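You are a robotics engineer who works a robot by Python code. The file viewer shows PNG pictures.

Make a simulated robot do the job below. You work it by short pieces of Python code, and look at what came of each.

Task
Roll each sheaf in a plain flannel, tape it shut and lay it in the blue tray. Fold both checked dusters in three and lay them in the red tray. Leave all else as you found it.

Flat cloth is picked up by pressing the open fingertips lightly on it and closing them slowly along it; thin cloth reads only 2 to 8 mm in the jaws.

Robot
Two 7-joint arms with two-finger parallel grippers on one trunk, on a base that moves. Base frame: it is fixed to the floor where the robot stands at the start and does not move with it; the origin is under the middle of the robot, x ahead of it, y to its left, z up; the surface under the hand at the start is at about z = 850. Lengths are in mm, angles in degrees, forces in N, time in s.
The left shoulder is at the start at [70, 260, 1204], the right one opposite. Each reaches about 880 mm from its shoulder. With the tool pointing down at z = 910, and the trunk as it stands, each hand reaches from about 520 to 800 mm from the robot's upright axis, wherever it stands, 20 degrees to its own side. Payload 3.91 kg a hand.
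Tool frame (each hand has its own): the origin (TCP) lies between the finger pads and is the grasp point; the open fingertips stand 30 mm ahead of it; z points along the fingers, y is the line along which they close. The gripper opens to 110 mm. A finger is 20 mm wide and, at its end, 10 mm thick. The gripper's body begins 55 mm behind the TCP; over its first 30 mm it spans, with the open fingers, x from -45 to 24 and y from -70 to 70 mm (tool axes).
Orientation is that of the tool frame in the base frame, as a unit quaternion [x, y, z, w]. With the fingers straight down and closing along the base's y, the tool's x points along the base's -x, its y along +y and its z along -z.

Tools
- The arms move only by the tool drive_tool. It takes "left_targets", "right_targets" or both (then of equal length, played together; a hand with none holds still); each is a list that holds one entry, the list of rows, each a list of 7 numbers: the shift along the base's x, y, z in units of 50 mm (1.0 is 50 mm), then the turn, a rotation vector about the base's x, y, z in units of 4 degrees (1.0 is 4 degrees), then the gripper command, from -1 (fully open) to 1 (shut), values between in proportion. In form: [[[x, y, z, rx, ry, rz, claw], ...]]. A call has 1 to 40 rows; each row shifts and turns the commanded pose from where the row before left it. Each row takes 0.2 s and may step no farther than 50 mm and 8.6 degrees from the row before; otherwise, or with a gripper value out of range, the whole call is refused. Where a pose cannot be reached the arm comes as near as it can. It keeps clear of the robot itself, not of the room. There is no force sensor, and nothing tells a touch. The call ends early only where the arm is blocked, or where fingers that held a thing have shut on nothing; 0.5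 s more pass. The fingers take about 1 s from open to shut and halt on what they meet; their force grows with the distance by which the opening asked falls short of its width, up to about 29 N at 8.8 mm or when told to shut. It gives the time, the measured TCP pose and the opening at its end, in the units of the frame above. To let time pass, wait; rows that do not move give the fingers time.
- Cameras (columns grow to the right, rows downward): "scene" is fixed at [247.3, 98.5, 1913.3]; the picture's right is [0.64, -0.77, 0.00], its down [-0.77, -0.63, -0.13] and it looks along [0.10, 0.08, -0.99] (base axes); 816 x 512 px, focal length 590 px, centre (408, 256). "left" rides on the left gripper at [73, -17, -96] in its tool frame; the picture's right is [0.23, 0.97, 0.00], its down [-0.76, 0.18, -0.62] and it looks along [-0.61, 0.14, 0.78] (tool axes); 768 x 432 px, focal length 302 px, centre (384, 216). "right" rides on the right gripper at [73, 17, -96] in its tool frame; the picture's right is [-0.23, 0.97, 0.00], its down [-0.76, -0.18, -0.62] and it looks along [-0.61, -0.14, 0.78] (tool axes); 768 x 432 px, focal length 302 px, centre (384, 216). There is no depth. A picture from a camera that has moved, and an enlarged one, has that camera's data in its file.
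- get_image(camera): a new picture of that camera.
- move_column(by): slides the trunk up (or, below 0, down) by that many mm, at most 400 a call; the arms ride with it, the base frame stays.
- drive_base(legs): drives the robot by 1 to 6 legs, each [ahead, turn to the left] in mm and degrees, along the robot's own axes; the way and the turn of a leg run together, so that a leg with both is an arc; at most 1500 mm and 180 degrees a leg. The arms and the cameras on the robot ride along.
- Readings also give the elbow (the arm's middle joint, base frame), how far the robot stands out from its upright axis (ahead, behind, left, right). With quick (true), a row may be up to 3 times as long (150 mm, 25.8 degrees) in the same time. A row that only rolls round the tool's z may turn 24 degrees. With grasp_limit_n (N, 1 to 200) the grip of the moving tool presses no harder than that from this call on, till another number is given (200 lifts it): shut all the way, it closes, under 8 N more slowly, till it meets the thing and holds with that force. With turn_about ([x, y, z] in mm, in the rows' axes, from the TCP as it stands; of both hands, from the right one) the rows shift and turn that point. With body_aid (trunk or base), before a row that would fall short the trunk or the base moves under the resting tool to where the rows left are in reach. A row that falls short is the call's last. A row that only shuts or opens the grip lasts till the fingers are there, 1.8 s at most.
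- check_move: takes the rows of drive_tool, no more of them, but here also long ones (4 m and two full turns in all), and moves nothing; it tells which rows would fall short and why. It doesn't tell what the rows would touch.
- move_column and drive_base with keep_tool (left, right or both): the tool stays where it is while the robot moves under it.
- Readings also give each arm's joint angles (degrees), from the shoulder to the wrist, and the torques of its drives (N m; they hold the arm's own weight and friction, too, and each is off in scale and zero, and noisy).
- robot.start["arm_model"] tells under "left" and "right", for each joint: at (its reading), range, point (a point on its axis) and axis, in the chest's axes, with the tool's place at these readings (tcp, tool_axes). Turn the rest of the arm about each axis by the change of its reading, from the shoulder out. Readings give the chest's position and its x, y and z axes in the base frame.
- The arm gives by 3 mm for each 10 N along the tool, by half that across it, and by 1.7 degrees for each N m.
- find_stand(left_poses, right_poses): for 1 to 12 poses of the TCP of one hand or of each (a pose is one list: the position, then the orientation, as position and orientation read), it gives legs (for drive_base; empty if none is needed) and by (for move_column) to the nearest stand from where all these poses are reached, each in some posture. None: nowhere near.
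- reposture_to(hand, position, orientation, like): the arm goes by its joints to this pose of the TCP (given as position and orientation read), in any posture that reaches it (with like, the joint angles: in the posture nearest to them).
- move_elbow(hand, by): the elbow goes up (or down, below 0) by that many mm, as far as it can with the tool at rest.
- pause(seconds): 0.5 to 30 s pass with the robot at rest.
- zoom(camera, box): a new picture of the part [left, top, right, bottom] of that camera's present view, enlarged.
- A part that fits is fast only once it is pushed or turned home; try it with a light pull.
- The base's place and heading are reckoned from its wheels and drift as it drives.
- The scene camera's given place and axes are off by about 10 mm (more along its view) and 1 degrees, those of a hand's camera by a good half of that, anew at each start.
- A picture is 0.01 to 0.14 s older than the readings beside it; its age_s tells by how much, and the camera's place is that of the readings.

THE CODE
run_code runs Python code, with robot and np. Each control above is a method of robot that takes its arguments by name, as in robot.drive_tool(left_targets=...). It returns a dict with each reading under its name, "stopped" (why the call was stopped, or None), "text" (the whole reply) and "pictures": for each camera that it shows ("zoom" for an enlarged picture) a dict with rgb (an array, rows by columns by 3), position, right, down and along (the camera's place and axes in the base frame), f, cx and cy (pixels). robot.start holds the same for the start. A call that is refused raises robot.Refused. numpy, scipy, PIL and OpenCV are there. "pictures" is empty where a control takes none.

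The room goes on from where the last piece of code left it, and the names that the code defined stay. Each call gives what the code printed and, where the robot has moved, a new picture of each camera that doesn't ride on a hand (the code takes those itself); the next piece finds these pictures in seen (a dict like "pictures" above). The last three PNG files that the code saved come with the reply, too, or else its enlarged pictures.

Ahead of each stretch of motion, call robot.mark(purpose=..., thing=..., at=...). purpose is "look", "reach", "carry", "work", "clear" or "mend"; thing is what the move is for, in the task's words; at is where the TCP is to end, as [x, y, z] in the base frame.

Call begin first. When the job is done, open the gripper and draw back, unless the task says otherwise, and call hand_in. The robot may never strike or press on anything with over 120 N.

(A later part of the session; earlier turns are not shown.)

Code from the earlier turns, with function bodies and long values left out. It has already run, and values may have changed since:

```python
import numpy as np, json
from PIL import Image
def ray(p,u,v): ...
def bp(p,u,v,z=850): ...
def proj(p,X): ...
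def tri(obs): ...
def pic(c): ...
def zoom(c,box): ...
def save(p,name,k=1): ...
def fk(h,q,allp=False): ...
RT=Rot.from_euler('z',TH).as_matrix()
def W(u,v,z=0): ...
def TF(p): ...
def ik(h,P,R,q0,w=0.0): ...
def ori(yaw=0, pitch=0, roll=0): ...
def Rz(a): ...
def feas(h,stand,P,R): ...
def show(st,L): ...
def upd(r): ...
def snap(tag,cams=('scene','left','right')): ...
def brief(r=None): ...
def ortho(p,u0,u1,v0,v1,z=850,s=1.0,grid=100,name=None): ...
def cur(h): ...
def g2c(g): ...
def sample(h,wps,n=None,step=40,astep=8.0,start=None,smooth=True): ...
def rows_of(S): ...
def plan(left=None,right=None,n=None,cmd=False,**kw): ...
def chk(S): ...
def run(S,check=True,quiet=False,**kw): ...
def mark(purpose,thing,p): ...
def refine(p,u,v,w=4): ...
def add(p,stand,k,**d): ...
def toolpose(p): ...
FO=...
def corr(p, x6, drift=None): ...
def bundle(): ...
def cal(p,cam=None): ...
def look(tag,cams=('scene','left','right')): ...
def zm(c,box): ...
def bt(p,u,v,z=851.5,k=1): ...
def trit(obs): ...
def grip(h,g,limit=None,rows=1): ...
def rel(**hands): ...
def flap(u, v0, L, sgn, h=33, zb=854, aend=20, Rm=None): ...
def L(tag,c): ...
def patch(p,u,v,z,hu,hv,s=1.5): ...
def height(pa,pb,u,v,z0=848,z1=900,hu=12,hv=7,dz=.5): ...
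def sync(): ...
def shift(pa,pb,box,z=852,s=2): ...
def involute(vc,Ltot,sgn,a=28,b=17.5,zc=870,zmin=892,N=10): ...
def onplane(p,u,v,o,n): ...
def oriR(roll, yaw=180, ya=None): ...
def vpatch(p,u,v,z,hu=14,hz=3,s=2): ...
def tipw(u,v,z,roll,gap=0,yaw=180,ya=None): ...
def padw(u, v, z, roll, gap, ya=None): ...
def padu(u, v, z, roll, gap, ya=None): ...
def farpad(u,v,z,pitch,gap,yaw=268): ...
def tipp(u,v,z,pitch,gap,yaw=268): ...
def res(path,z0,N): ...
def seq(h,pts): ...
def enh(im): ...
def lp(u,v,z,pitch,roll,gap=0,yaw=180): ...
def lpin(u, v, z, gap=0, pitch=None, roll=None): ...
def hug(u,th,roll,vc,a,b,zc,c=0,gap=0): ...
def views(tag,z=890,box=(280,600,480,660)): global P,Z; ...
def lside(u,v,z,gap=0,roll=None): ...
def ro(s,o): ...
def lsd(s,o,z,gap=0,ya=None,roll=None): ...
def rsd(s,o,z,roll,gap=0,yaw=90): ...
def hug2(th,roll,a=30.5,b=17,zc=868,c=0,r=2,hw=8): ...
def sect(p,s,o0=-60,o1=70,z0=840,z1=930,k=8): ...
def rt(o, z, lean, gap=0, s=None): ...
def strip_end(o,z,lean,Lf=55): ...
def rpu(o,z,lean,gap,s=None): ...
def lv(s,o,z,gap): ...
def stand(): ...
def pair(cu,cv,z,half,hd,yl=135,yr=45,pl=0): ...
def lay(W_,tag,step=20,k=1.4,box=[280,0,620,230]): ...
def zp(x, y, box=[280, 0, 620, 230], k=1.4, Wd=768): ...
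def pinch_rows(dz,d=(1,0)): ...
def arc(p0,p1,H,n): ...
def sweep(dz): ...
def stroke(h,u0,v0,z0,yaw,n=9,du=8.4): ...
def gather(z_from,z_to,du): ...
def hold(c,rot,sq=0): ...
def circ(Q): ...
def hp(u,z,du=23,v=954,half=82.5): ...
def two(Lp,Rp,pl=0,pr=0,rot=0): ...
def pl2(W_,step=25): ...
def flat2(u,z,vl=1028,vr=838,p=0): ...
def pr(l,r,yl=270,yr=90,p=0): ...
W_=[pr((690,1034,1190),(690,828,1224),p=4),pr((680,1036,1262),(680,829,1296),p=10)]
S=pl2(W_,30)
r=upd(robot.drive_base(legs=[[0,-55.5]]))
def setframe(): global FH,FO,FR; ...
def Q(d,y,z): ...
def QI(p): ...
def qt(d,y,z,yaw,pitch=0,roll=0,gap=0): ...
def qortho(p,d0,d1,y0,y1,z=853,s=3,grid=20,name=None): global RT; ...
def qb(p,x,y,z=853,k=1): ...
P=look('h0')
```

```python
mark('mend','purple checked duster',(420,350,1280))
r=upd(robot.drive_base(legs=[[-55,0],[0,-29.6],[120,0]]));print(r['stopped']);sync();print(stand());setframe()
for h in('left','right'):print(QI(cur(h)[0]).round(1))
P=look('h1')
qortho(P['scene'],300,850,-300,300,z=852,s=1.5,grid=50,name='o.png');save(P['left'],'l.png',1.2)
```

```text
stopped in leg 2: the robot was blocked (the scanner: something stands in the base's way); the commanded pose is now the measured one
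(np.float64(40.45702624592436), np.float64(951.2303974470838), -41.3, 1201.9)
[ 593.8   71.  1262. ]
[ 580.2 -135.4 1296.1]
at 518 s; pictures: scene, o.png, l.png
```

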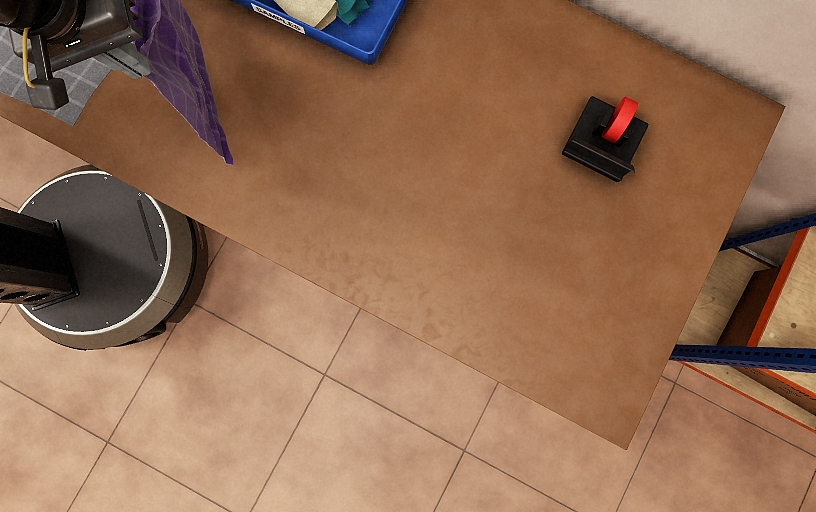

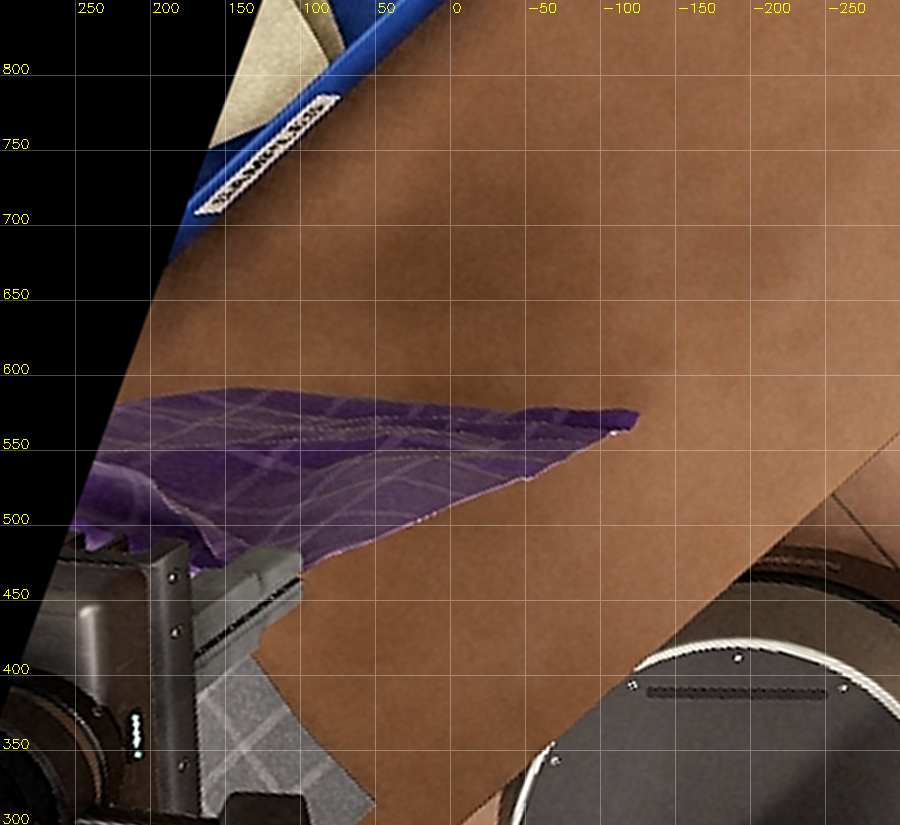

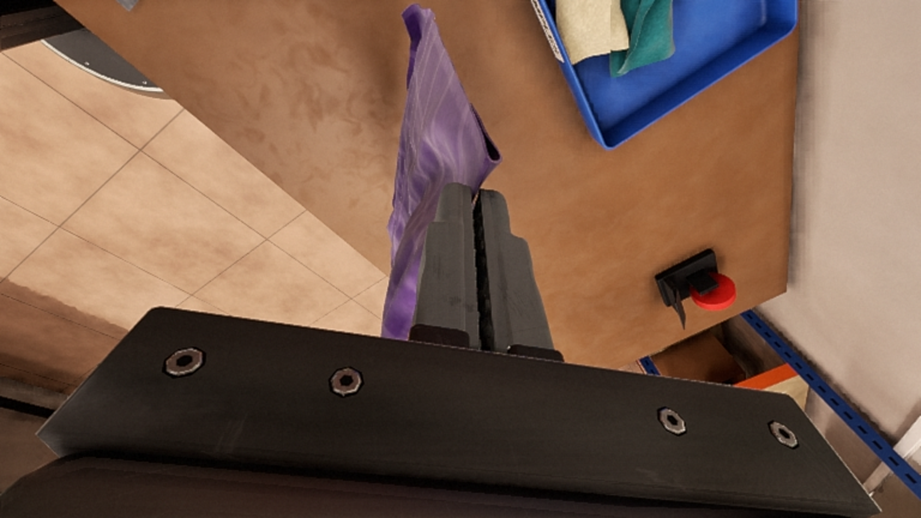

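```python
def lr(dl,zl,dr,zr,p=0,yl=74,yr=-138): return (qt(dl,yl,zl,270,p),qt(dr,yr,zr,90,p))
A=[lr(690,1215,690,1250,16),lr(733,1172,733,1208,20),lr(722,1144,722,1181,18),lr(680,1126,680,1163,12),lr(615,1082,615,1119,5)]
B=[lr(535,1002,535,1039,0),lr(452,917,452,953,0),lr(412,874,405,905,0),lr(400,860,390,893,0)]
print(chk(pl2(A+B,25)))
mark('mend','purple checked duster',Q(615,-30,1130))
run(pl2(A,22))
P=look('h2')
qortho(P['scene'],300,850,-300,300,z=852,s=1.5,grid=50,name='o.png');save(P['left'],'l.png',1.2);save(P['right'],'r.png',1.2)
```

```text
right hand would fall short: row 4, 5 (row 4: joint 3 at its end (1 is at the shoulder); short by 8.0 mm and 1.0 degrees; another posture of the arm reaches the last pose; with body_aid the robot looks for a place from which the rows are in reach)
NOT RUN: left hand would fall short: row 6 (row 6: joint 3 at its end (1 is at the shoulder); short by 12.0 mm and 1.0 degrees; another posture of the arm reaches the last pose; with body_aid the robot looks for a place from which the rows are in reach)
right hand would fall short: row 5 (row 5: joint 3 at its end (1 is at the shoulder); short by 11.0 mm and 1.0 degrees; another posture of the arm reaches the last pose; with body_aid the robot looks for a place from which the rows are in reach)
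Traceback (most recent call last):
  File "code246", line 7, in <module>
    run(pl2(A,22))
    ~~~^^^^^^^^^^^
  File "code11", line 45, in run
    print('NOT RUN:',t);raise RuntimeError('out of reach')
                        ^^^^^^^^^^^^^^^^^^^^^^^^^^^^^^^^^^
RuntimeError: out of reach
at 518 s; pictures: scene
```

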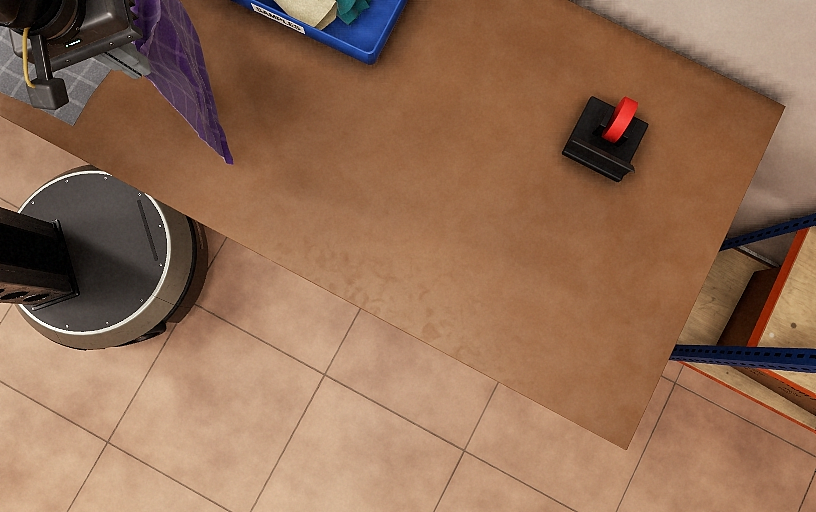

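```python
A=[lr(685,1212,685,1247,26),lr(733,1172,733,1208,32),lr(722,1144,722,1181,29),lr(680,1126,680,1163,21),lr(615,1082,615,1119,9)]
print(chk(pl2(A+B,25)))
run(pl2(A,22))
P=look('h2')
qortho(P['scene'],300,850,-300,300,z=852,s=1.5,grid=50,name='o.png');save(P['left'],'l.png',1.2);save(P['right'],'r.png',1.2)
```

```text
every row is in reach
left rows 14 at [ 547.9  603.3 1111.8] err [ 0.1 -0.7  0.2] [-0.2 -0.3  0. ] gap 1.9 q [ 123    2 -120   75  -68   30   73]
right rows 14 at [ 408.5  444.1 1148.5] err [ 0.7 -0.7 -0.1] [ 0.1 -0.1 -0.2] gap 1.7 q [ 128    9 -123   78  -69   34   67]
at 522 s; pictures: scene, o.png, l.png, r.png
```

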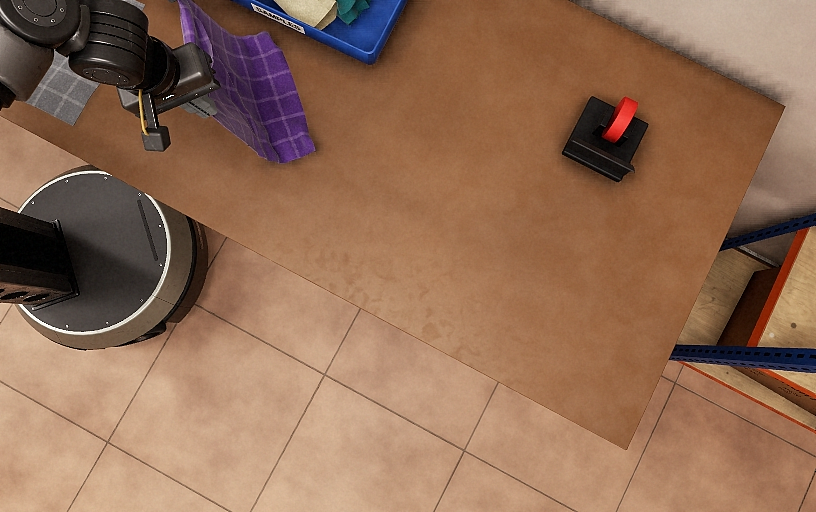

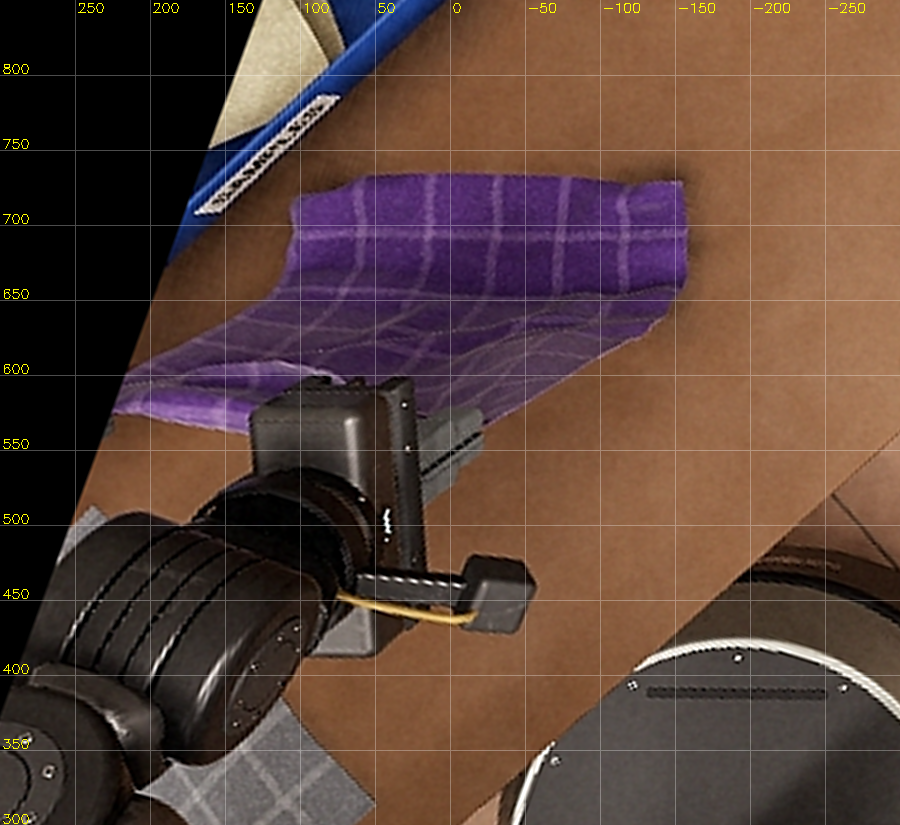

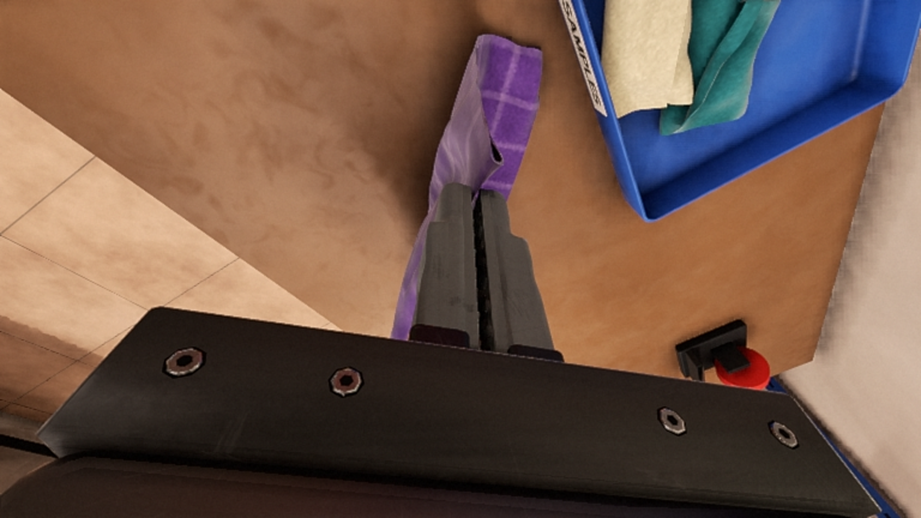

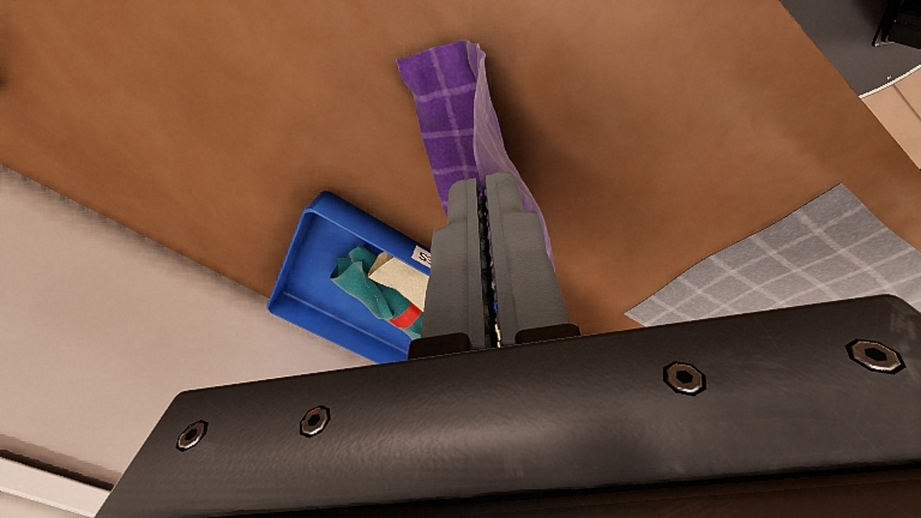

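```python
B=[lr(555,1068,555,1104,0),lr(500,1012,500,1048,0),lr(432,922,432,958,0),lr(398,876,392,906,0),lr(390,862,380,895,0)]
S=pl2(B,22);print(chk(S))
mark('mend','purple checked duster',Q(390,-30,892))
run(S)
P=look('h3')
qortho(P['scene'],300,800,-250,250,z=852,s=1.7,grid=50,name='o.png');save(P['left'],'l.png',1.2);save(P['right'],'r.png',1.2)
```

```text
every row is in reach
left rows 16 at [382.6 749.  891.7] err [ 0.3 -0.5 -0.3] [-0.   0.1 -0.1] gap 1.9 q [ 103    6 -117  121  -61   -2  111]
right rows 16 at [234.8 595.8 924.2] err [-0.1 -1.  -0.8] [ 0.1 -0.3 -0.1] gap 1.7 q [ 108   16 -118  131  -62   -1  110]
at 526 s; pictures: scene, o.png, l.png, r.png
```

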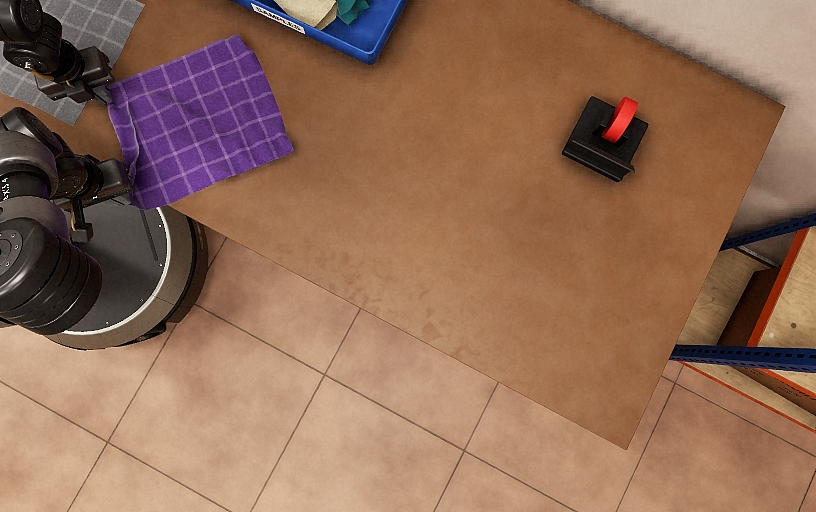

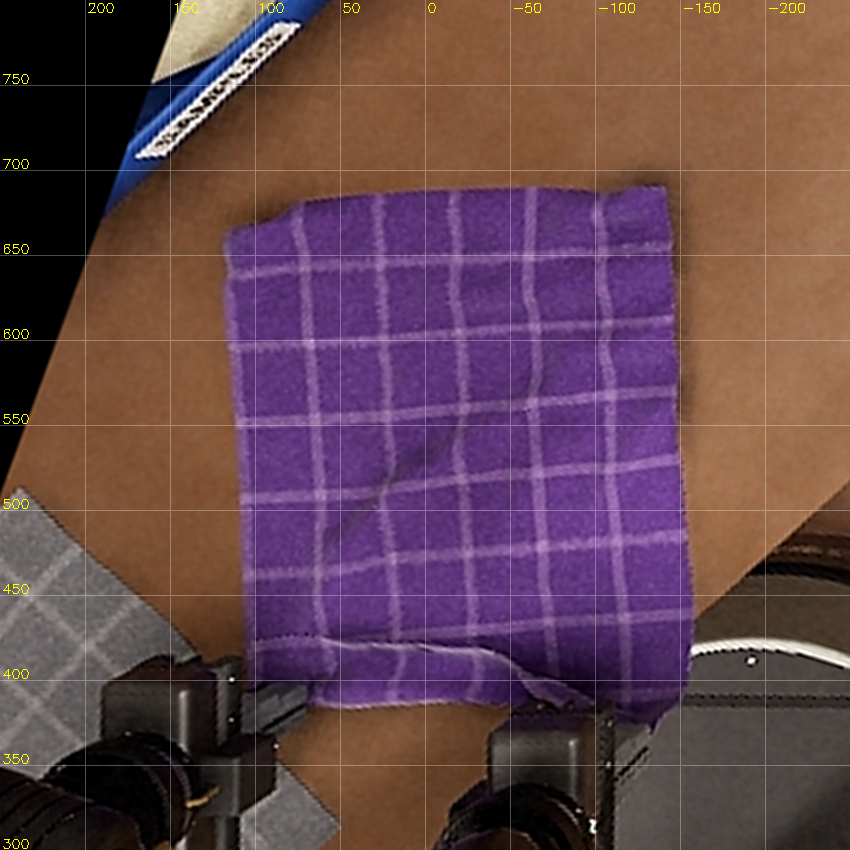

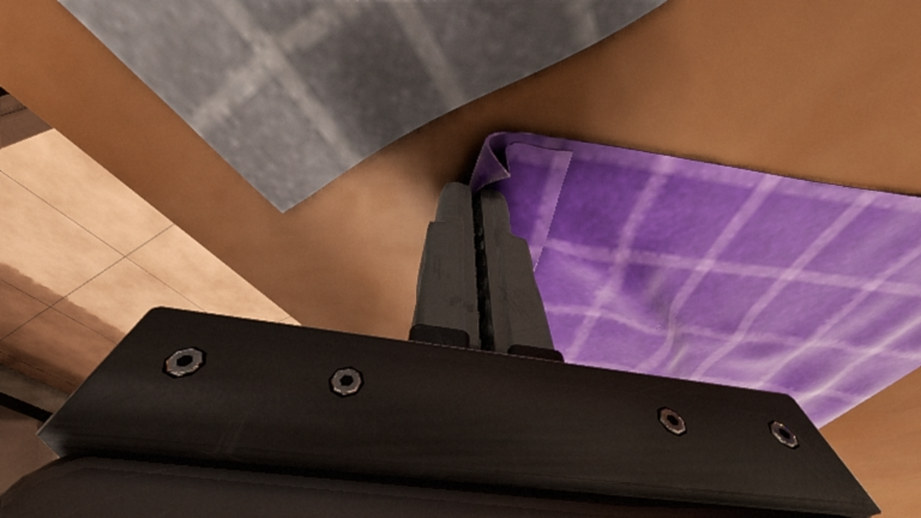

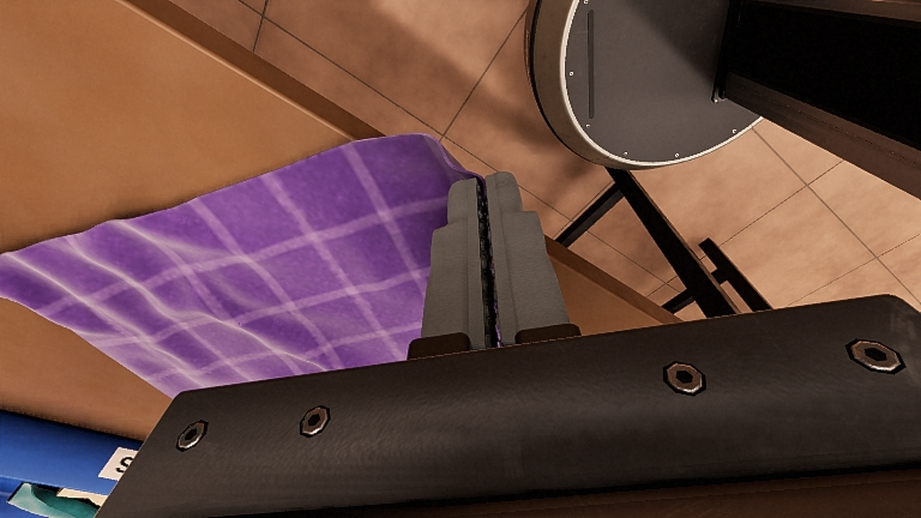

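```python
F=[lr(405,892,402,930,4,75,-137),lr(450,912,465,950,10,78,-136),lr(500,905,535,928,14,80,-135),lr(526,884,570,888,12,82,-134),lr(519,868,569,868,5,82,-134)]
S=pl2(F,18);print(chk(S))
mark('mend','purple checked duster',Q(540,-30,898))
run(S)
P=look('h4')
qortho(P['scene'],400,750,-200,200,z=856,s=2.2,grid=50,name='o.png');save(P['left'],'l.png',1.2);save(P['right'],'r.png',1.2)
```

```text
every row is in reach
left rows 14 at [482.9 670.8 897.3] err [ 0.4 -1.2 -0.6] [-0.  -0.  -0.1] gap 1.9 q [ 103    8 -120   99  -60    4   90]
right rows 14 at [378.5 476.3 896.7] err [ 0.9 -0.4 -1.2] [ 0.1 -0.1  0. ] gap 1.7 q [ 103   12 -123   90  -59    8   78]
at 534 s; pictures: scene, o.png, l.png, r.png
```

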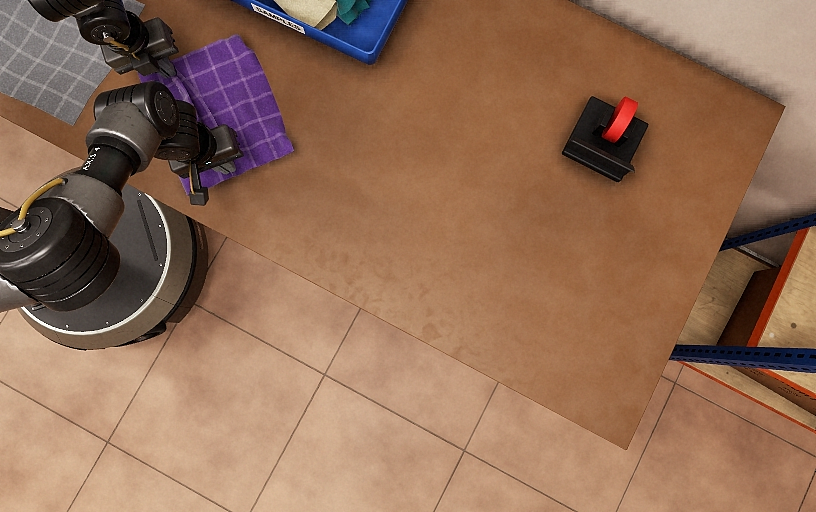

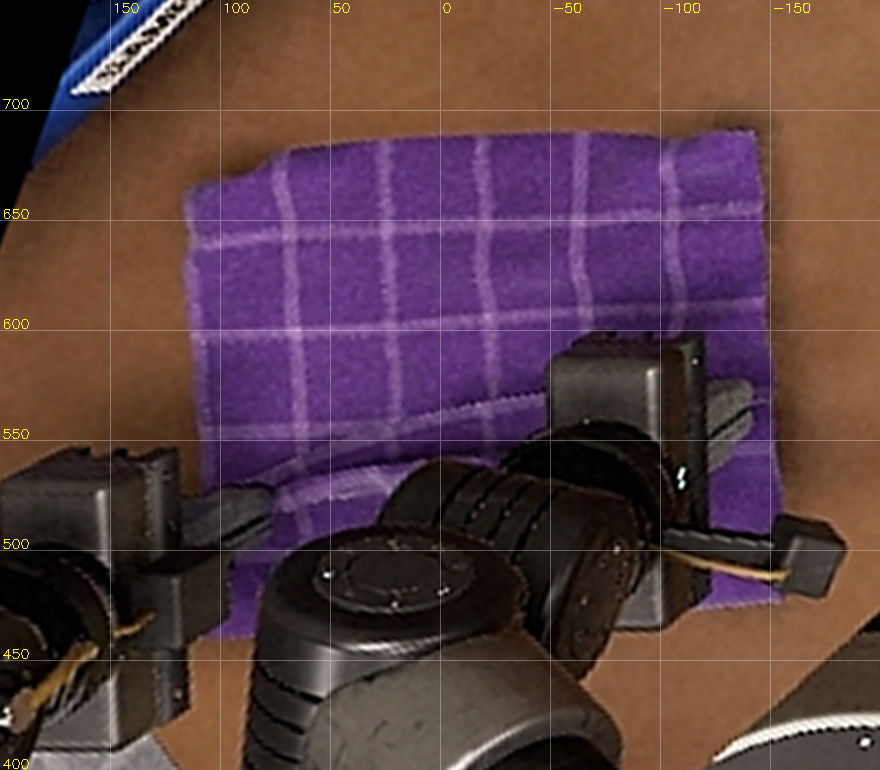

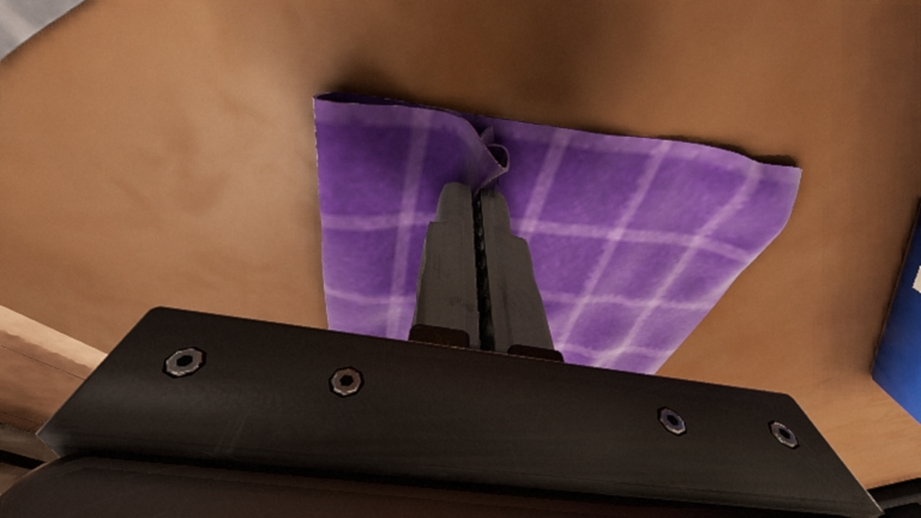

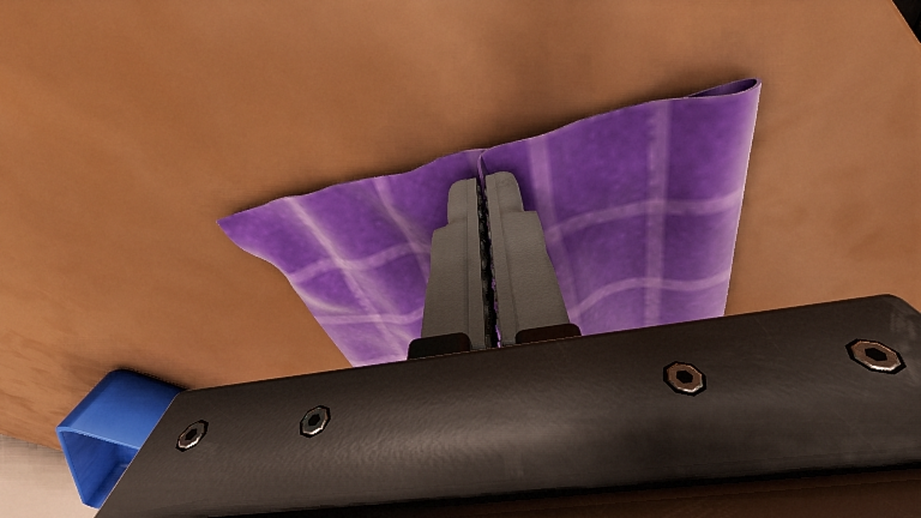

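```python
z=zm('left',[330,70,490,160]);save(z,'z.png',1.4)
z2=zm('scene',[110,20,270,170]);save(z2,'z2.png',1.3)
qortho(z,480,570,40,130,z=856,s=8,grid=10,name='o.png');
```

```text
at 534 s; pictures: z.png, z2.png, o.png
```

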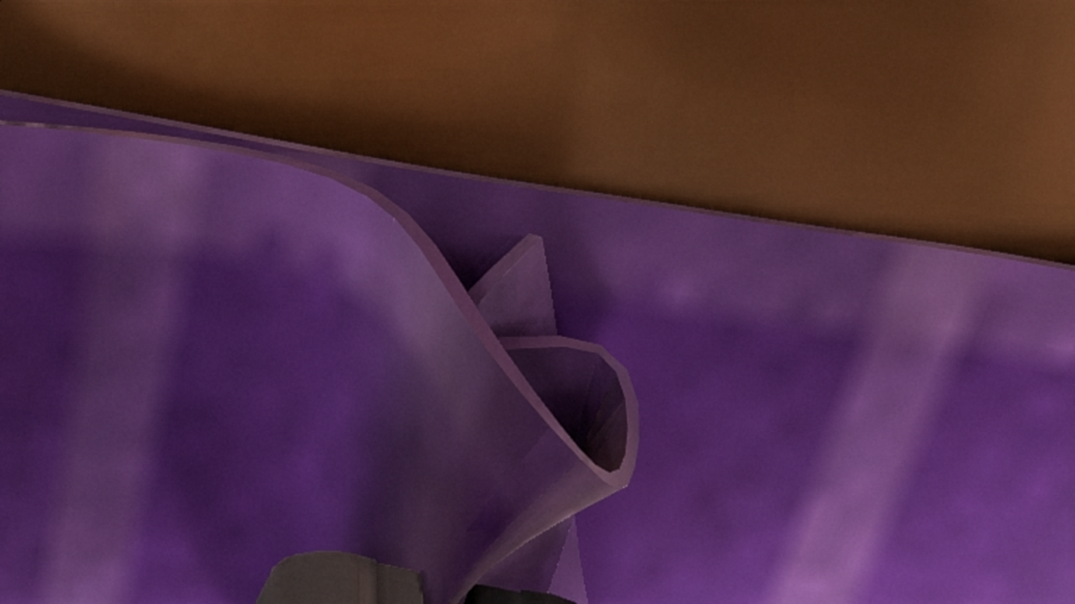

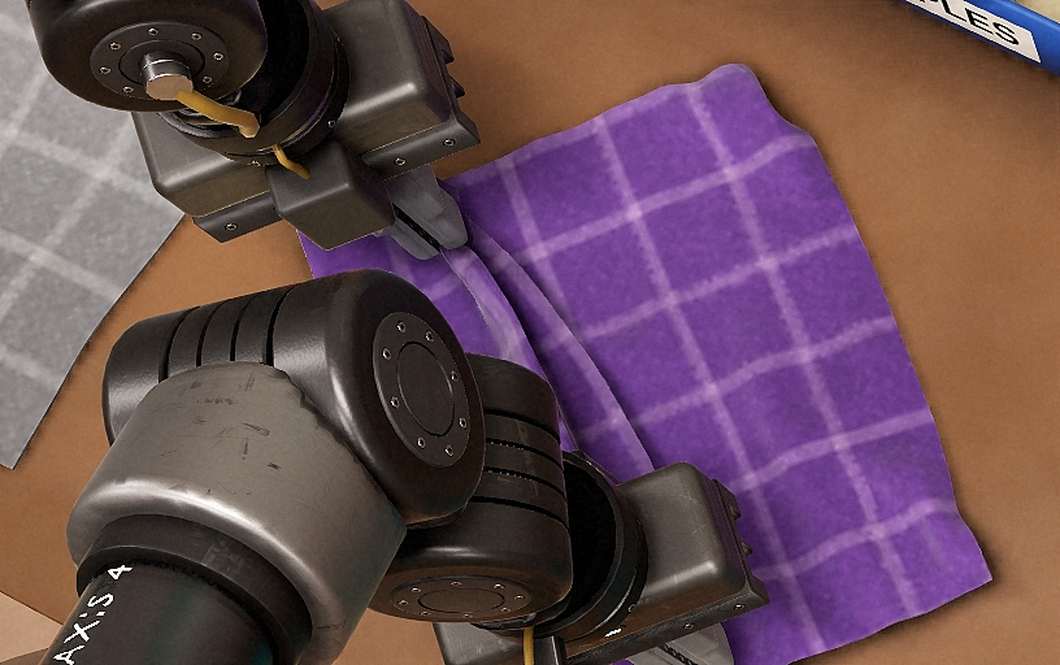

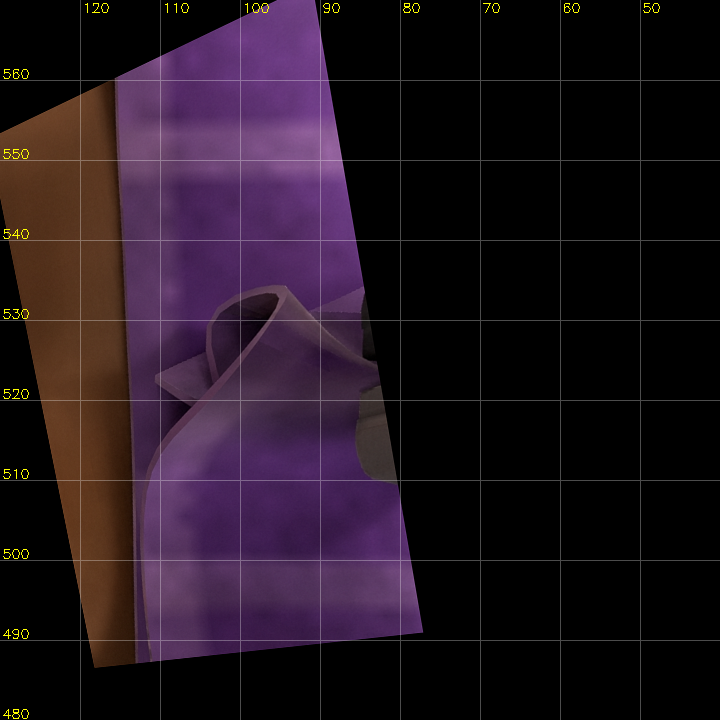

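```python
mark('mend','purple checked duster',Q(530,83,883))
Lp=[qt(511,83,864,270,2),qt(509,83,856,270,0),qt(509,83,851.5,270,0)]+[qt(509+(g/2-1.5 if g<38 else g/2),83+g*.03,851.5,270,0,0,g) for g in [8,14,20,26,32,38]]
Rp=[qt(569,-134,862,90,2),qt(570,-134,857,90,0)]+[qt(570,-134,856,90,0)]*7
run({'left':seq('left',Lp),'right':seq('right',Rp)})
P=look('h5')
qortho(P['scene'],400,750,-200,200,z=856,s=2.2,grid=50,name='o.png');save(P['left'],'l.png',1.2)
```

```text
left rows 9 at [492.  665.8 884. ] err [-0.6 -0.2  2.5] [-0.3 -0.3 -0. ] gap 37.2 q [ 102    6 -122   91  -59   10   85]
right rows 9 at [381.1 473.6 885. ] err [ 0.8 -0.7 -1. ] [-0.2 -0.2  0.1] gap 1.7 q [ 101   10 -124   83  -60   14   74]
at 537 s; pictures: scene, o.png, l.png
```

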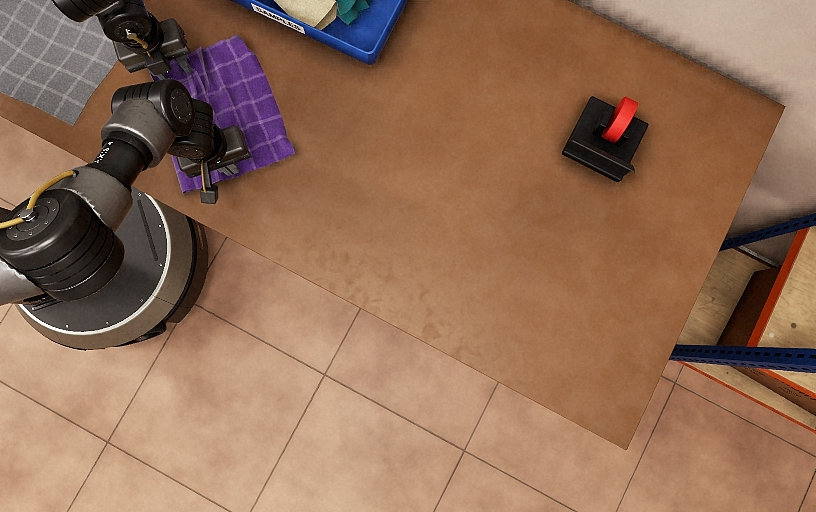

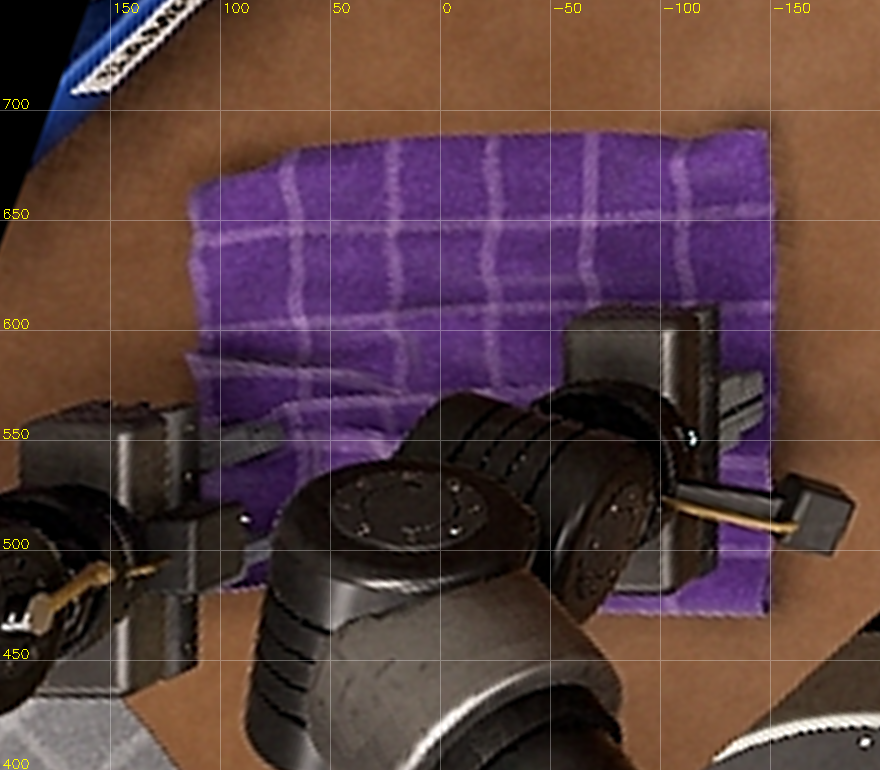

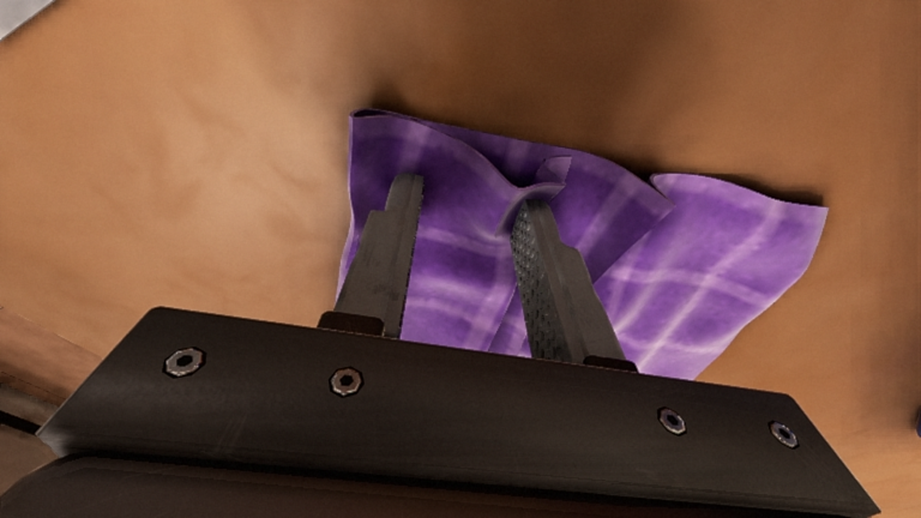

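```python
mark('mend','purple checked duster',Q(518,83,883))
Lp=[qt(527,84,851,270,2,0,38),qt(518,84,851,270,2,0,38),qt(508,83.5,851,270,2,0,38),qt(501,83,851,270,2,0,38)]
for g,p in [(44,1.8),(50,1.6),(56,1.4),(62,1.2),(68,1.0),(72,1.0)]: Lp.append(qt(501+(g-38)/2-(1.5 if g<72 else 0),83+(g-38)*.03,851,270,p,0,g))
run({'left':seq('left',Lp)})
P=look('h6')
qortho(P['scene'],400,750,-200,200,z=856,s=2.2,grid=50,name='o.png');save(P['left'],'l.png',1.2)
```

```text
left rows 10 at [484.3 672.2 883.2] err [-0.3 -0.6  2.2] [0.3 0.3 0.1] gap 71.8 q [ 101    7 -121   94  -60    9   86]
at 539 s; pictures: scene, o.png, l.png
```

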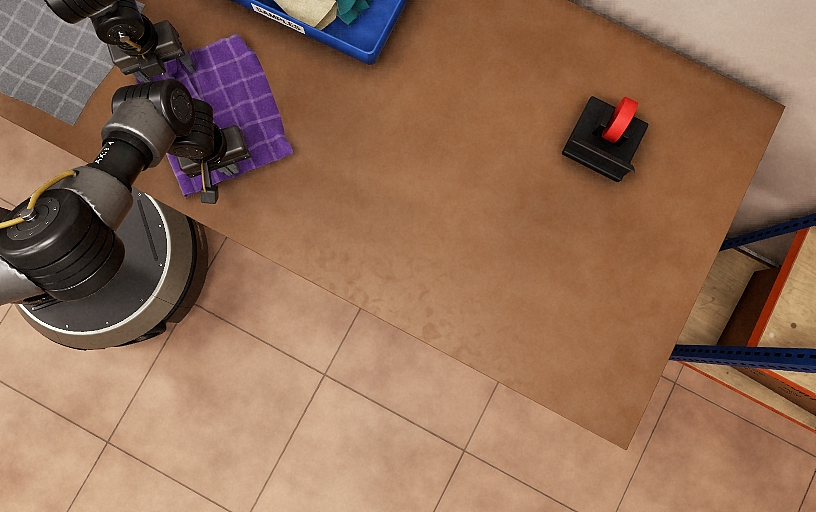

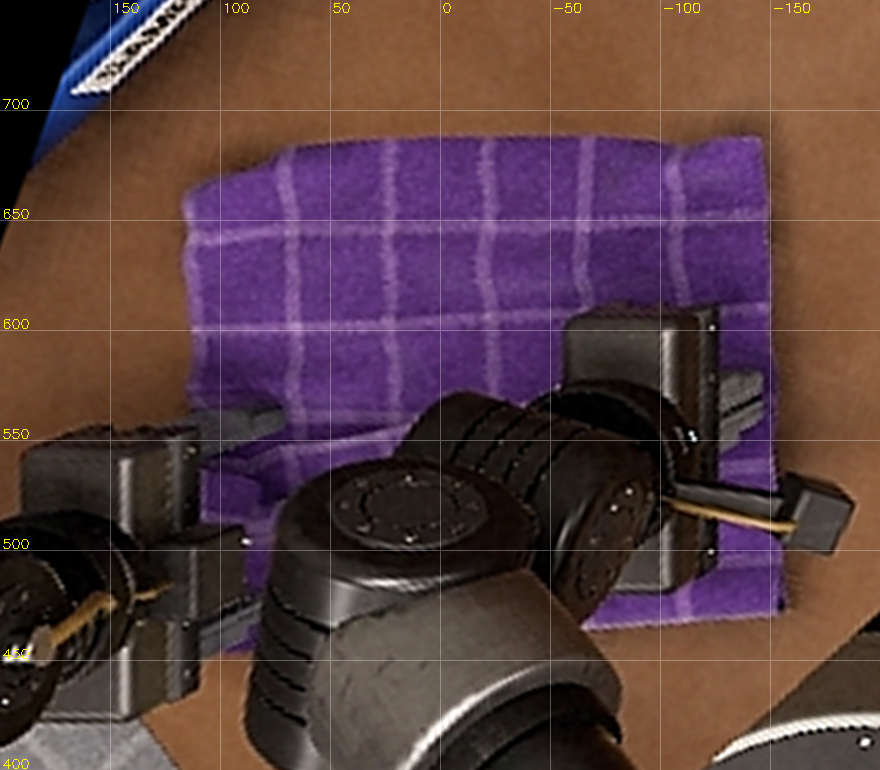

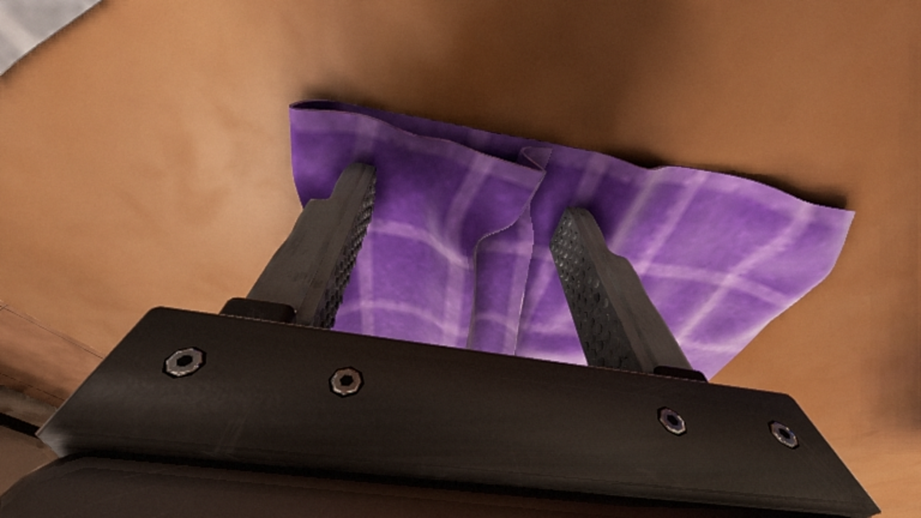

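```python
z=zm('left',[230,70,550,250]);qortho(z,440,600,20,130,z=856,s=6,grid=10,name='o.png');
```

```text
at 539 s; pictures: o.png
```

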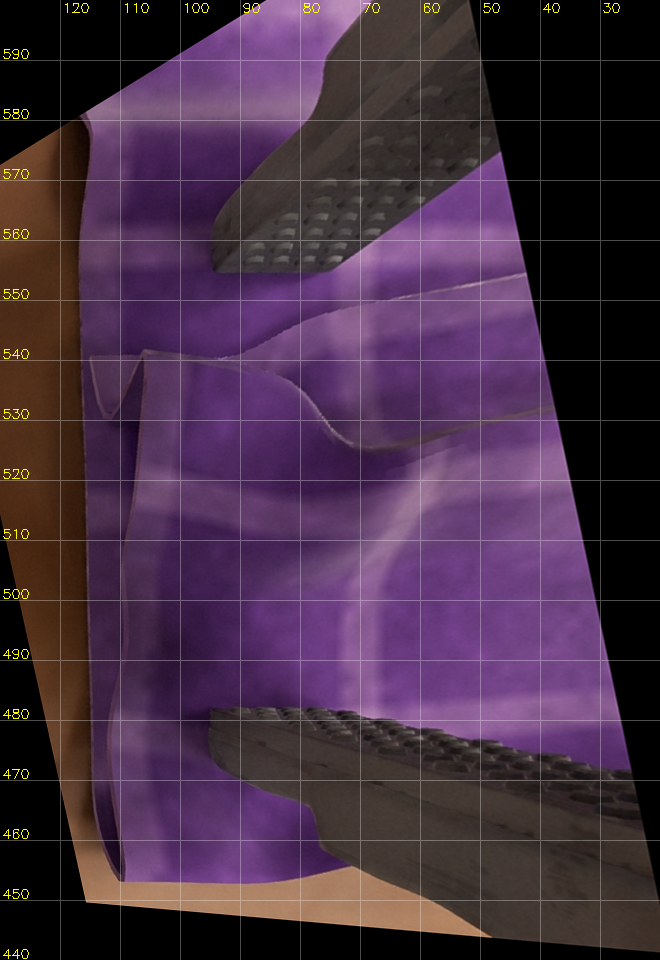

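```python
mark('reach','purple checked duster',Q(660,-18,915))
Lp=[qt(518,84,862,270,1,0,70),qt(530,84,882,270,0,0,62),qt(560,80,892,270,0,0,52),qt(600,75,895,270,0,0,42),qt(640,71,893,270,0,0,38),qt(659,70,886,270,0,0,38)]
Rp=[qt(573,-134,855,90,0,0,10),qt(583,-134,857,90,0,0,20),qt(596,-131,874,90,0,0,30),qt(620,-120,892,90,0,0,38),qt(648,-109,893,90,0,0,38),qt(661,-106,886,90,0,0,38)]
S={'left':seq('left',Lp),'right':seq('right',Rp)};run(S)
P=look('h7')
qortho(P['scene'],400,750,-200,200,z=856,s=2.2,grid=50,name='o2.png')
a=qortho(P['left'],540,720,-20,150,z=853,s=3.4,grid=20);b=qortho(P['right'],540,720,-180,-10,z=853,s=3.4,grid=20)
Image.fromarray(np.hstack([a,b])).save('o.png');save(P['left'],'l.png',1.2)
```

```text
left rows 6 at [582.1 568.4 915.8] err [ 0.4 -0.5 -0.2] [ 0.  -0.1  0.1] gap 37.9 q [  98  -10 -133   43  -62   37   59]
right rows 6 at [468.6 433.8 915. ] err [ 1.5 -1.5 -1. ] [ 0.  -0.1  0.1] gap 37.7 q [  99   -5 -132   47  -62   35   57]
at 541 s; pictures: scene, o2.png, o.png, l.png
```

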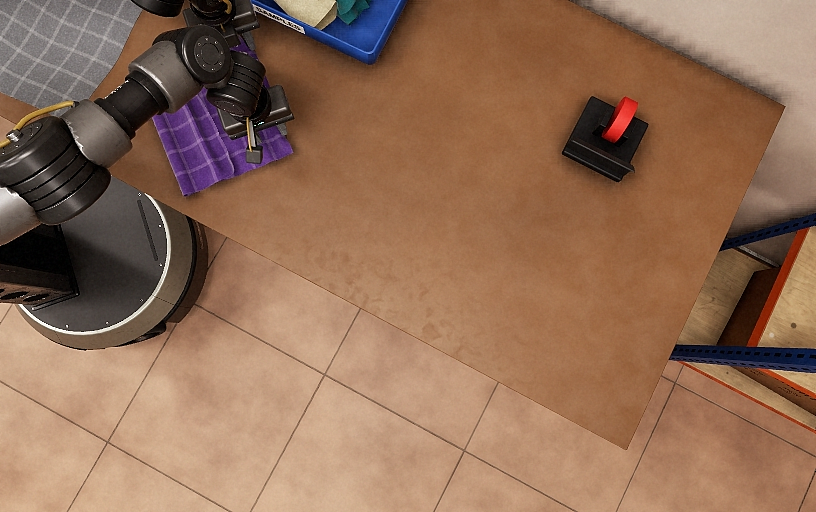

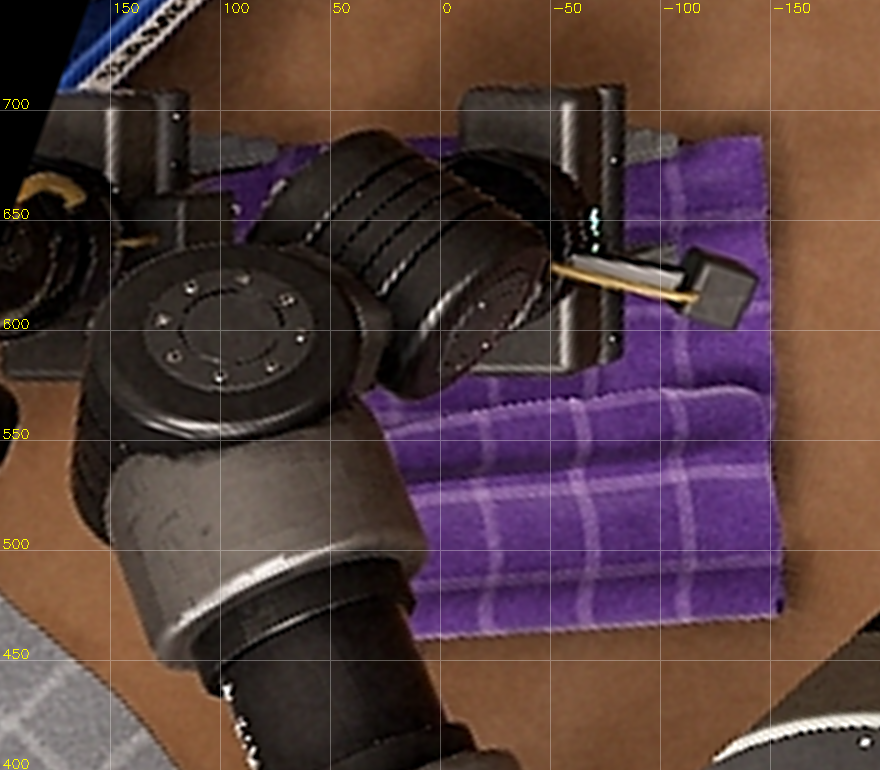

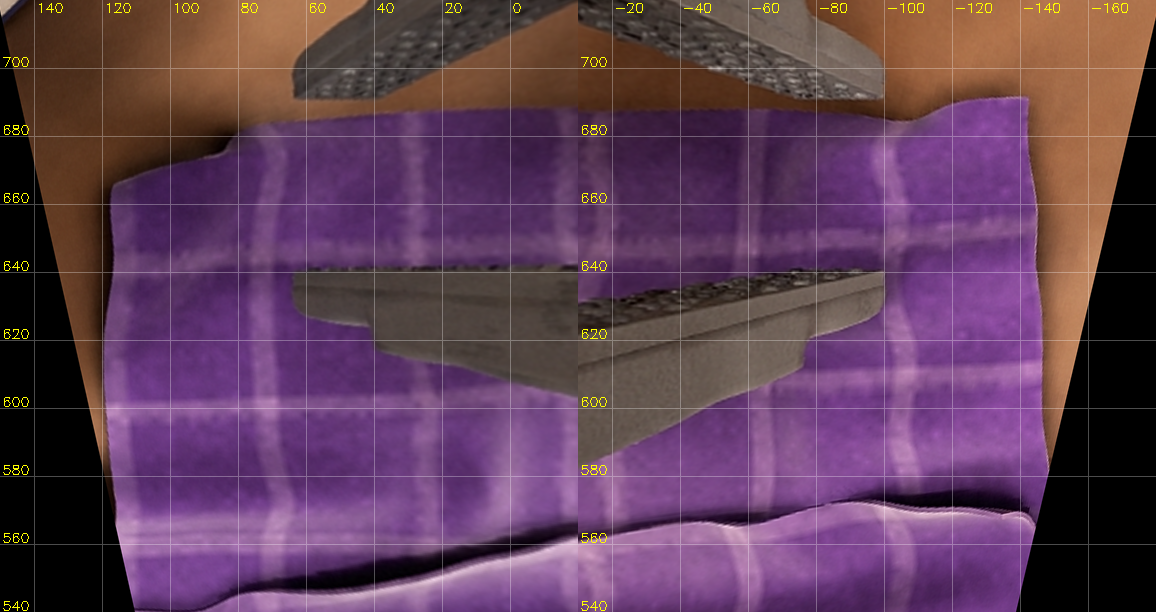

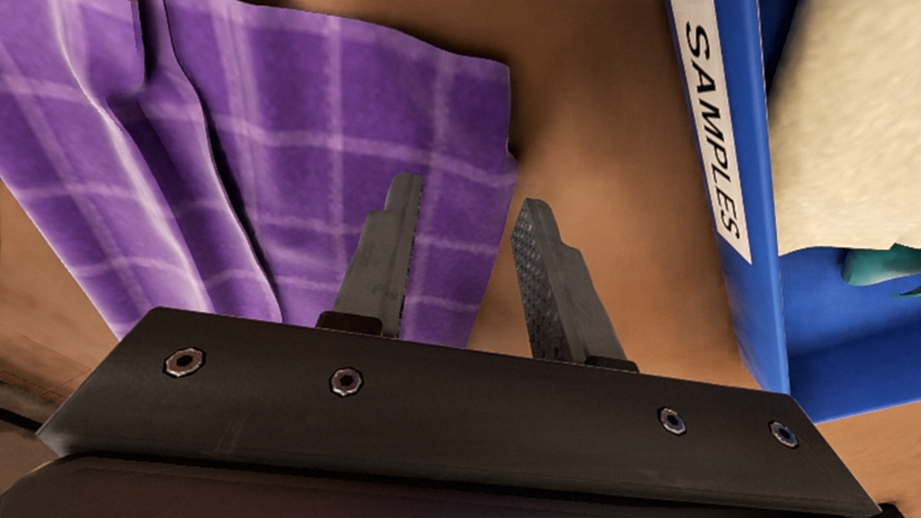

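```python
def qpinch(d,y,zt,yaw,sg):
    "flat pinch at an edge; sg: direction (+1 ahead, -1 toward me) in which the cloth lies"
    pts=[qt(d,y,zt+14,yaw,0,0,38),qt(d,y,zt+3,yaw,0,0,38),qt(d,y,zt,yaw,0,0,38)];s=0
    for g,k in[(34,1),(30,1),(26,1),(22,1),(17,2),(12,2.5),(6,2.5),(0,2)]:
        s+=k;pts.append(qt(d+sg*s,y,zt,yaw,0,0,g))
    pts.append(qt(d+sg*(s+.5),y,zt+1.2,yaw,0,0,0))
    return pts
mark('reach','purple checked duster',Q(647,-18,880))
run({'left':seq('left',qpinch(660.5,69,849,270,-1)),'right':seq('right',qpinch(661,-103,848.2,90,-1))})
P=look('h8',('left','right'));save(P['left'],'l.png',1.2);save(P['right'],'r.png',1.2)
```

```text
left rows 12 at [572.2 575.4 882.3] err [ 0.1 -0.7  2.1] [-0.3 -0.3  0.1] gap 2.4 q [  95   -8 -130   47  -61   30   61]
right rows 12 at [460.5 444.9 880.7] err [ 1.6 -1.6  1.3] [-0.2 -0.2  0.1] gap 2.4 q [  94   -3 -126   48  -64   26   56]
at 544 s; pictures: scene, l.png, r.png
```

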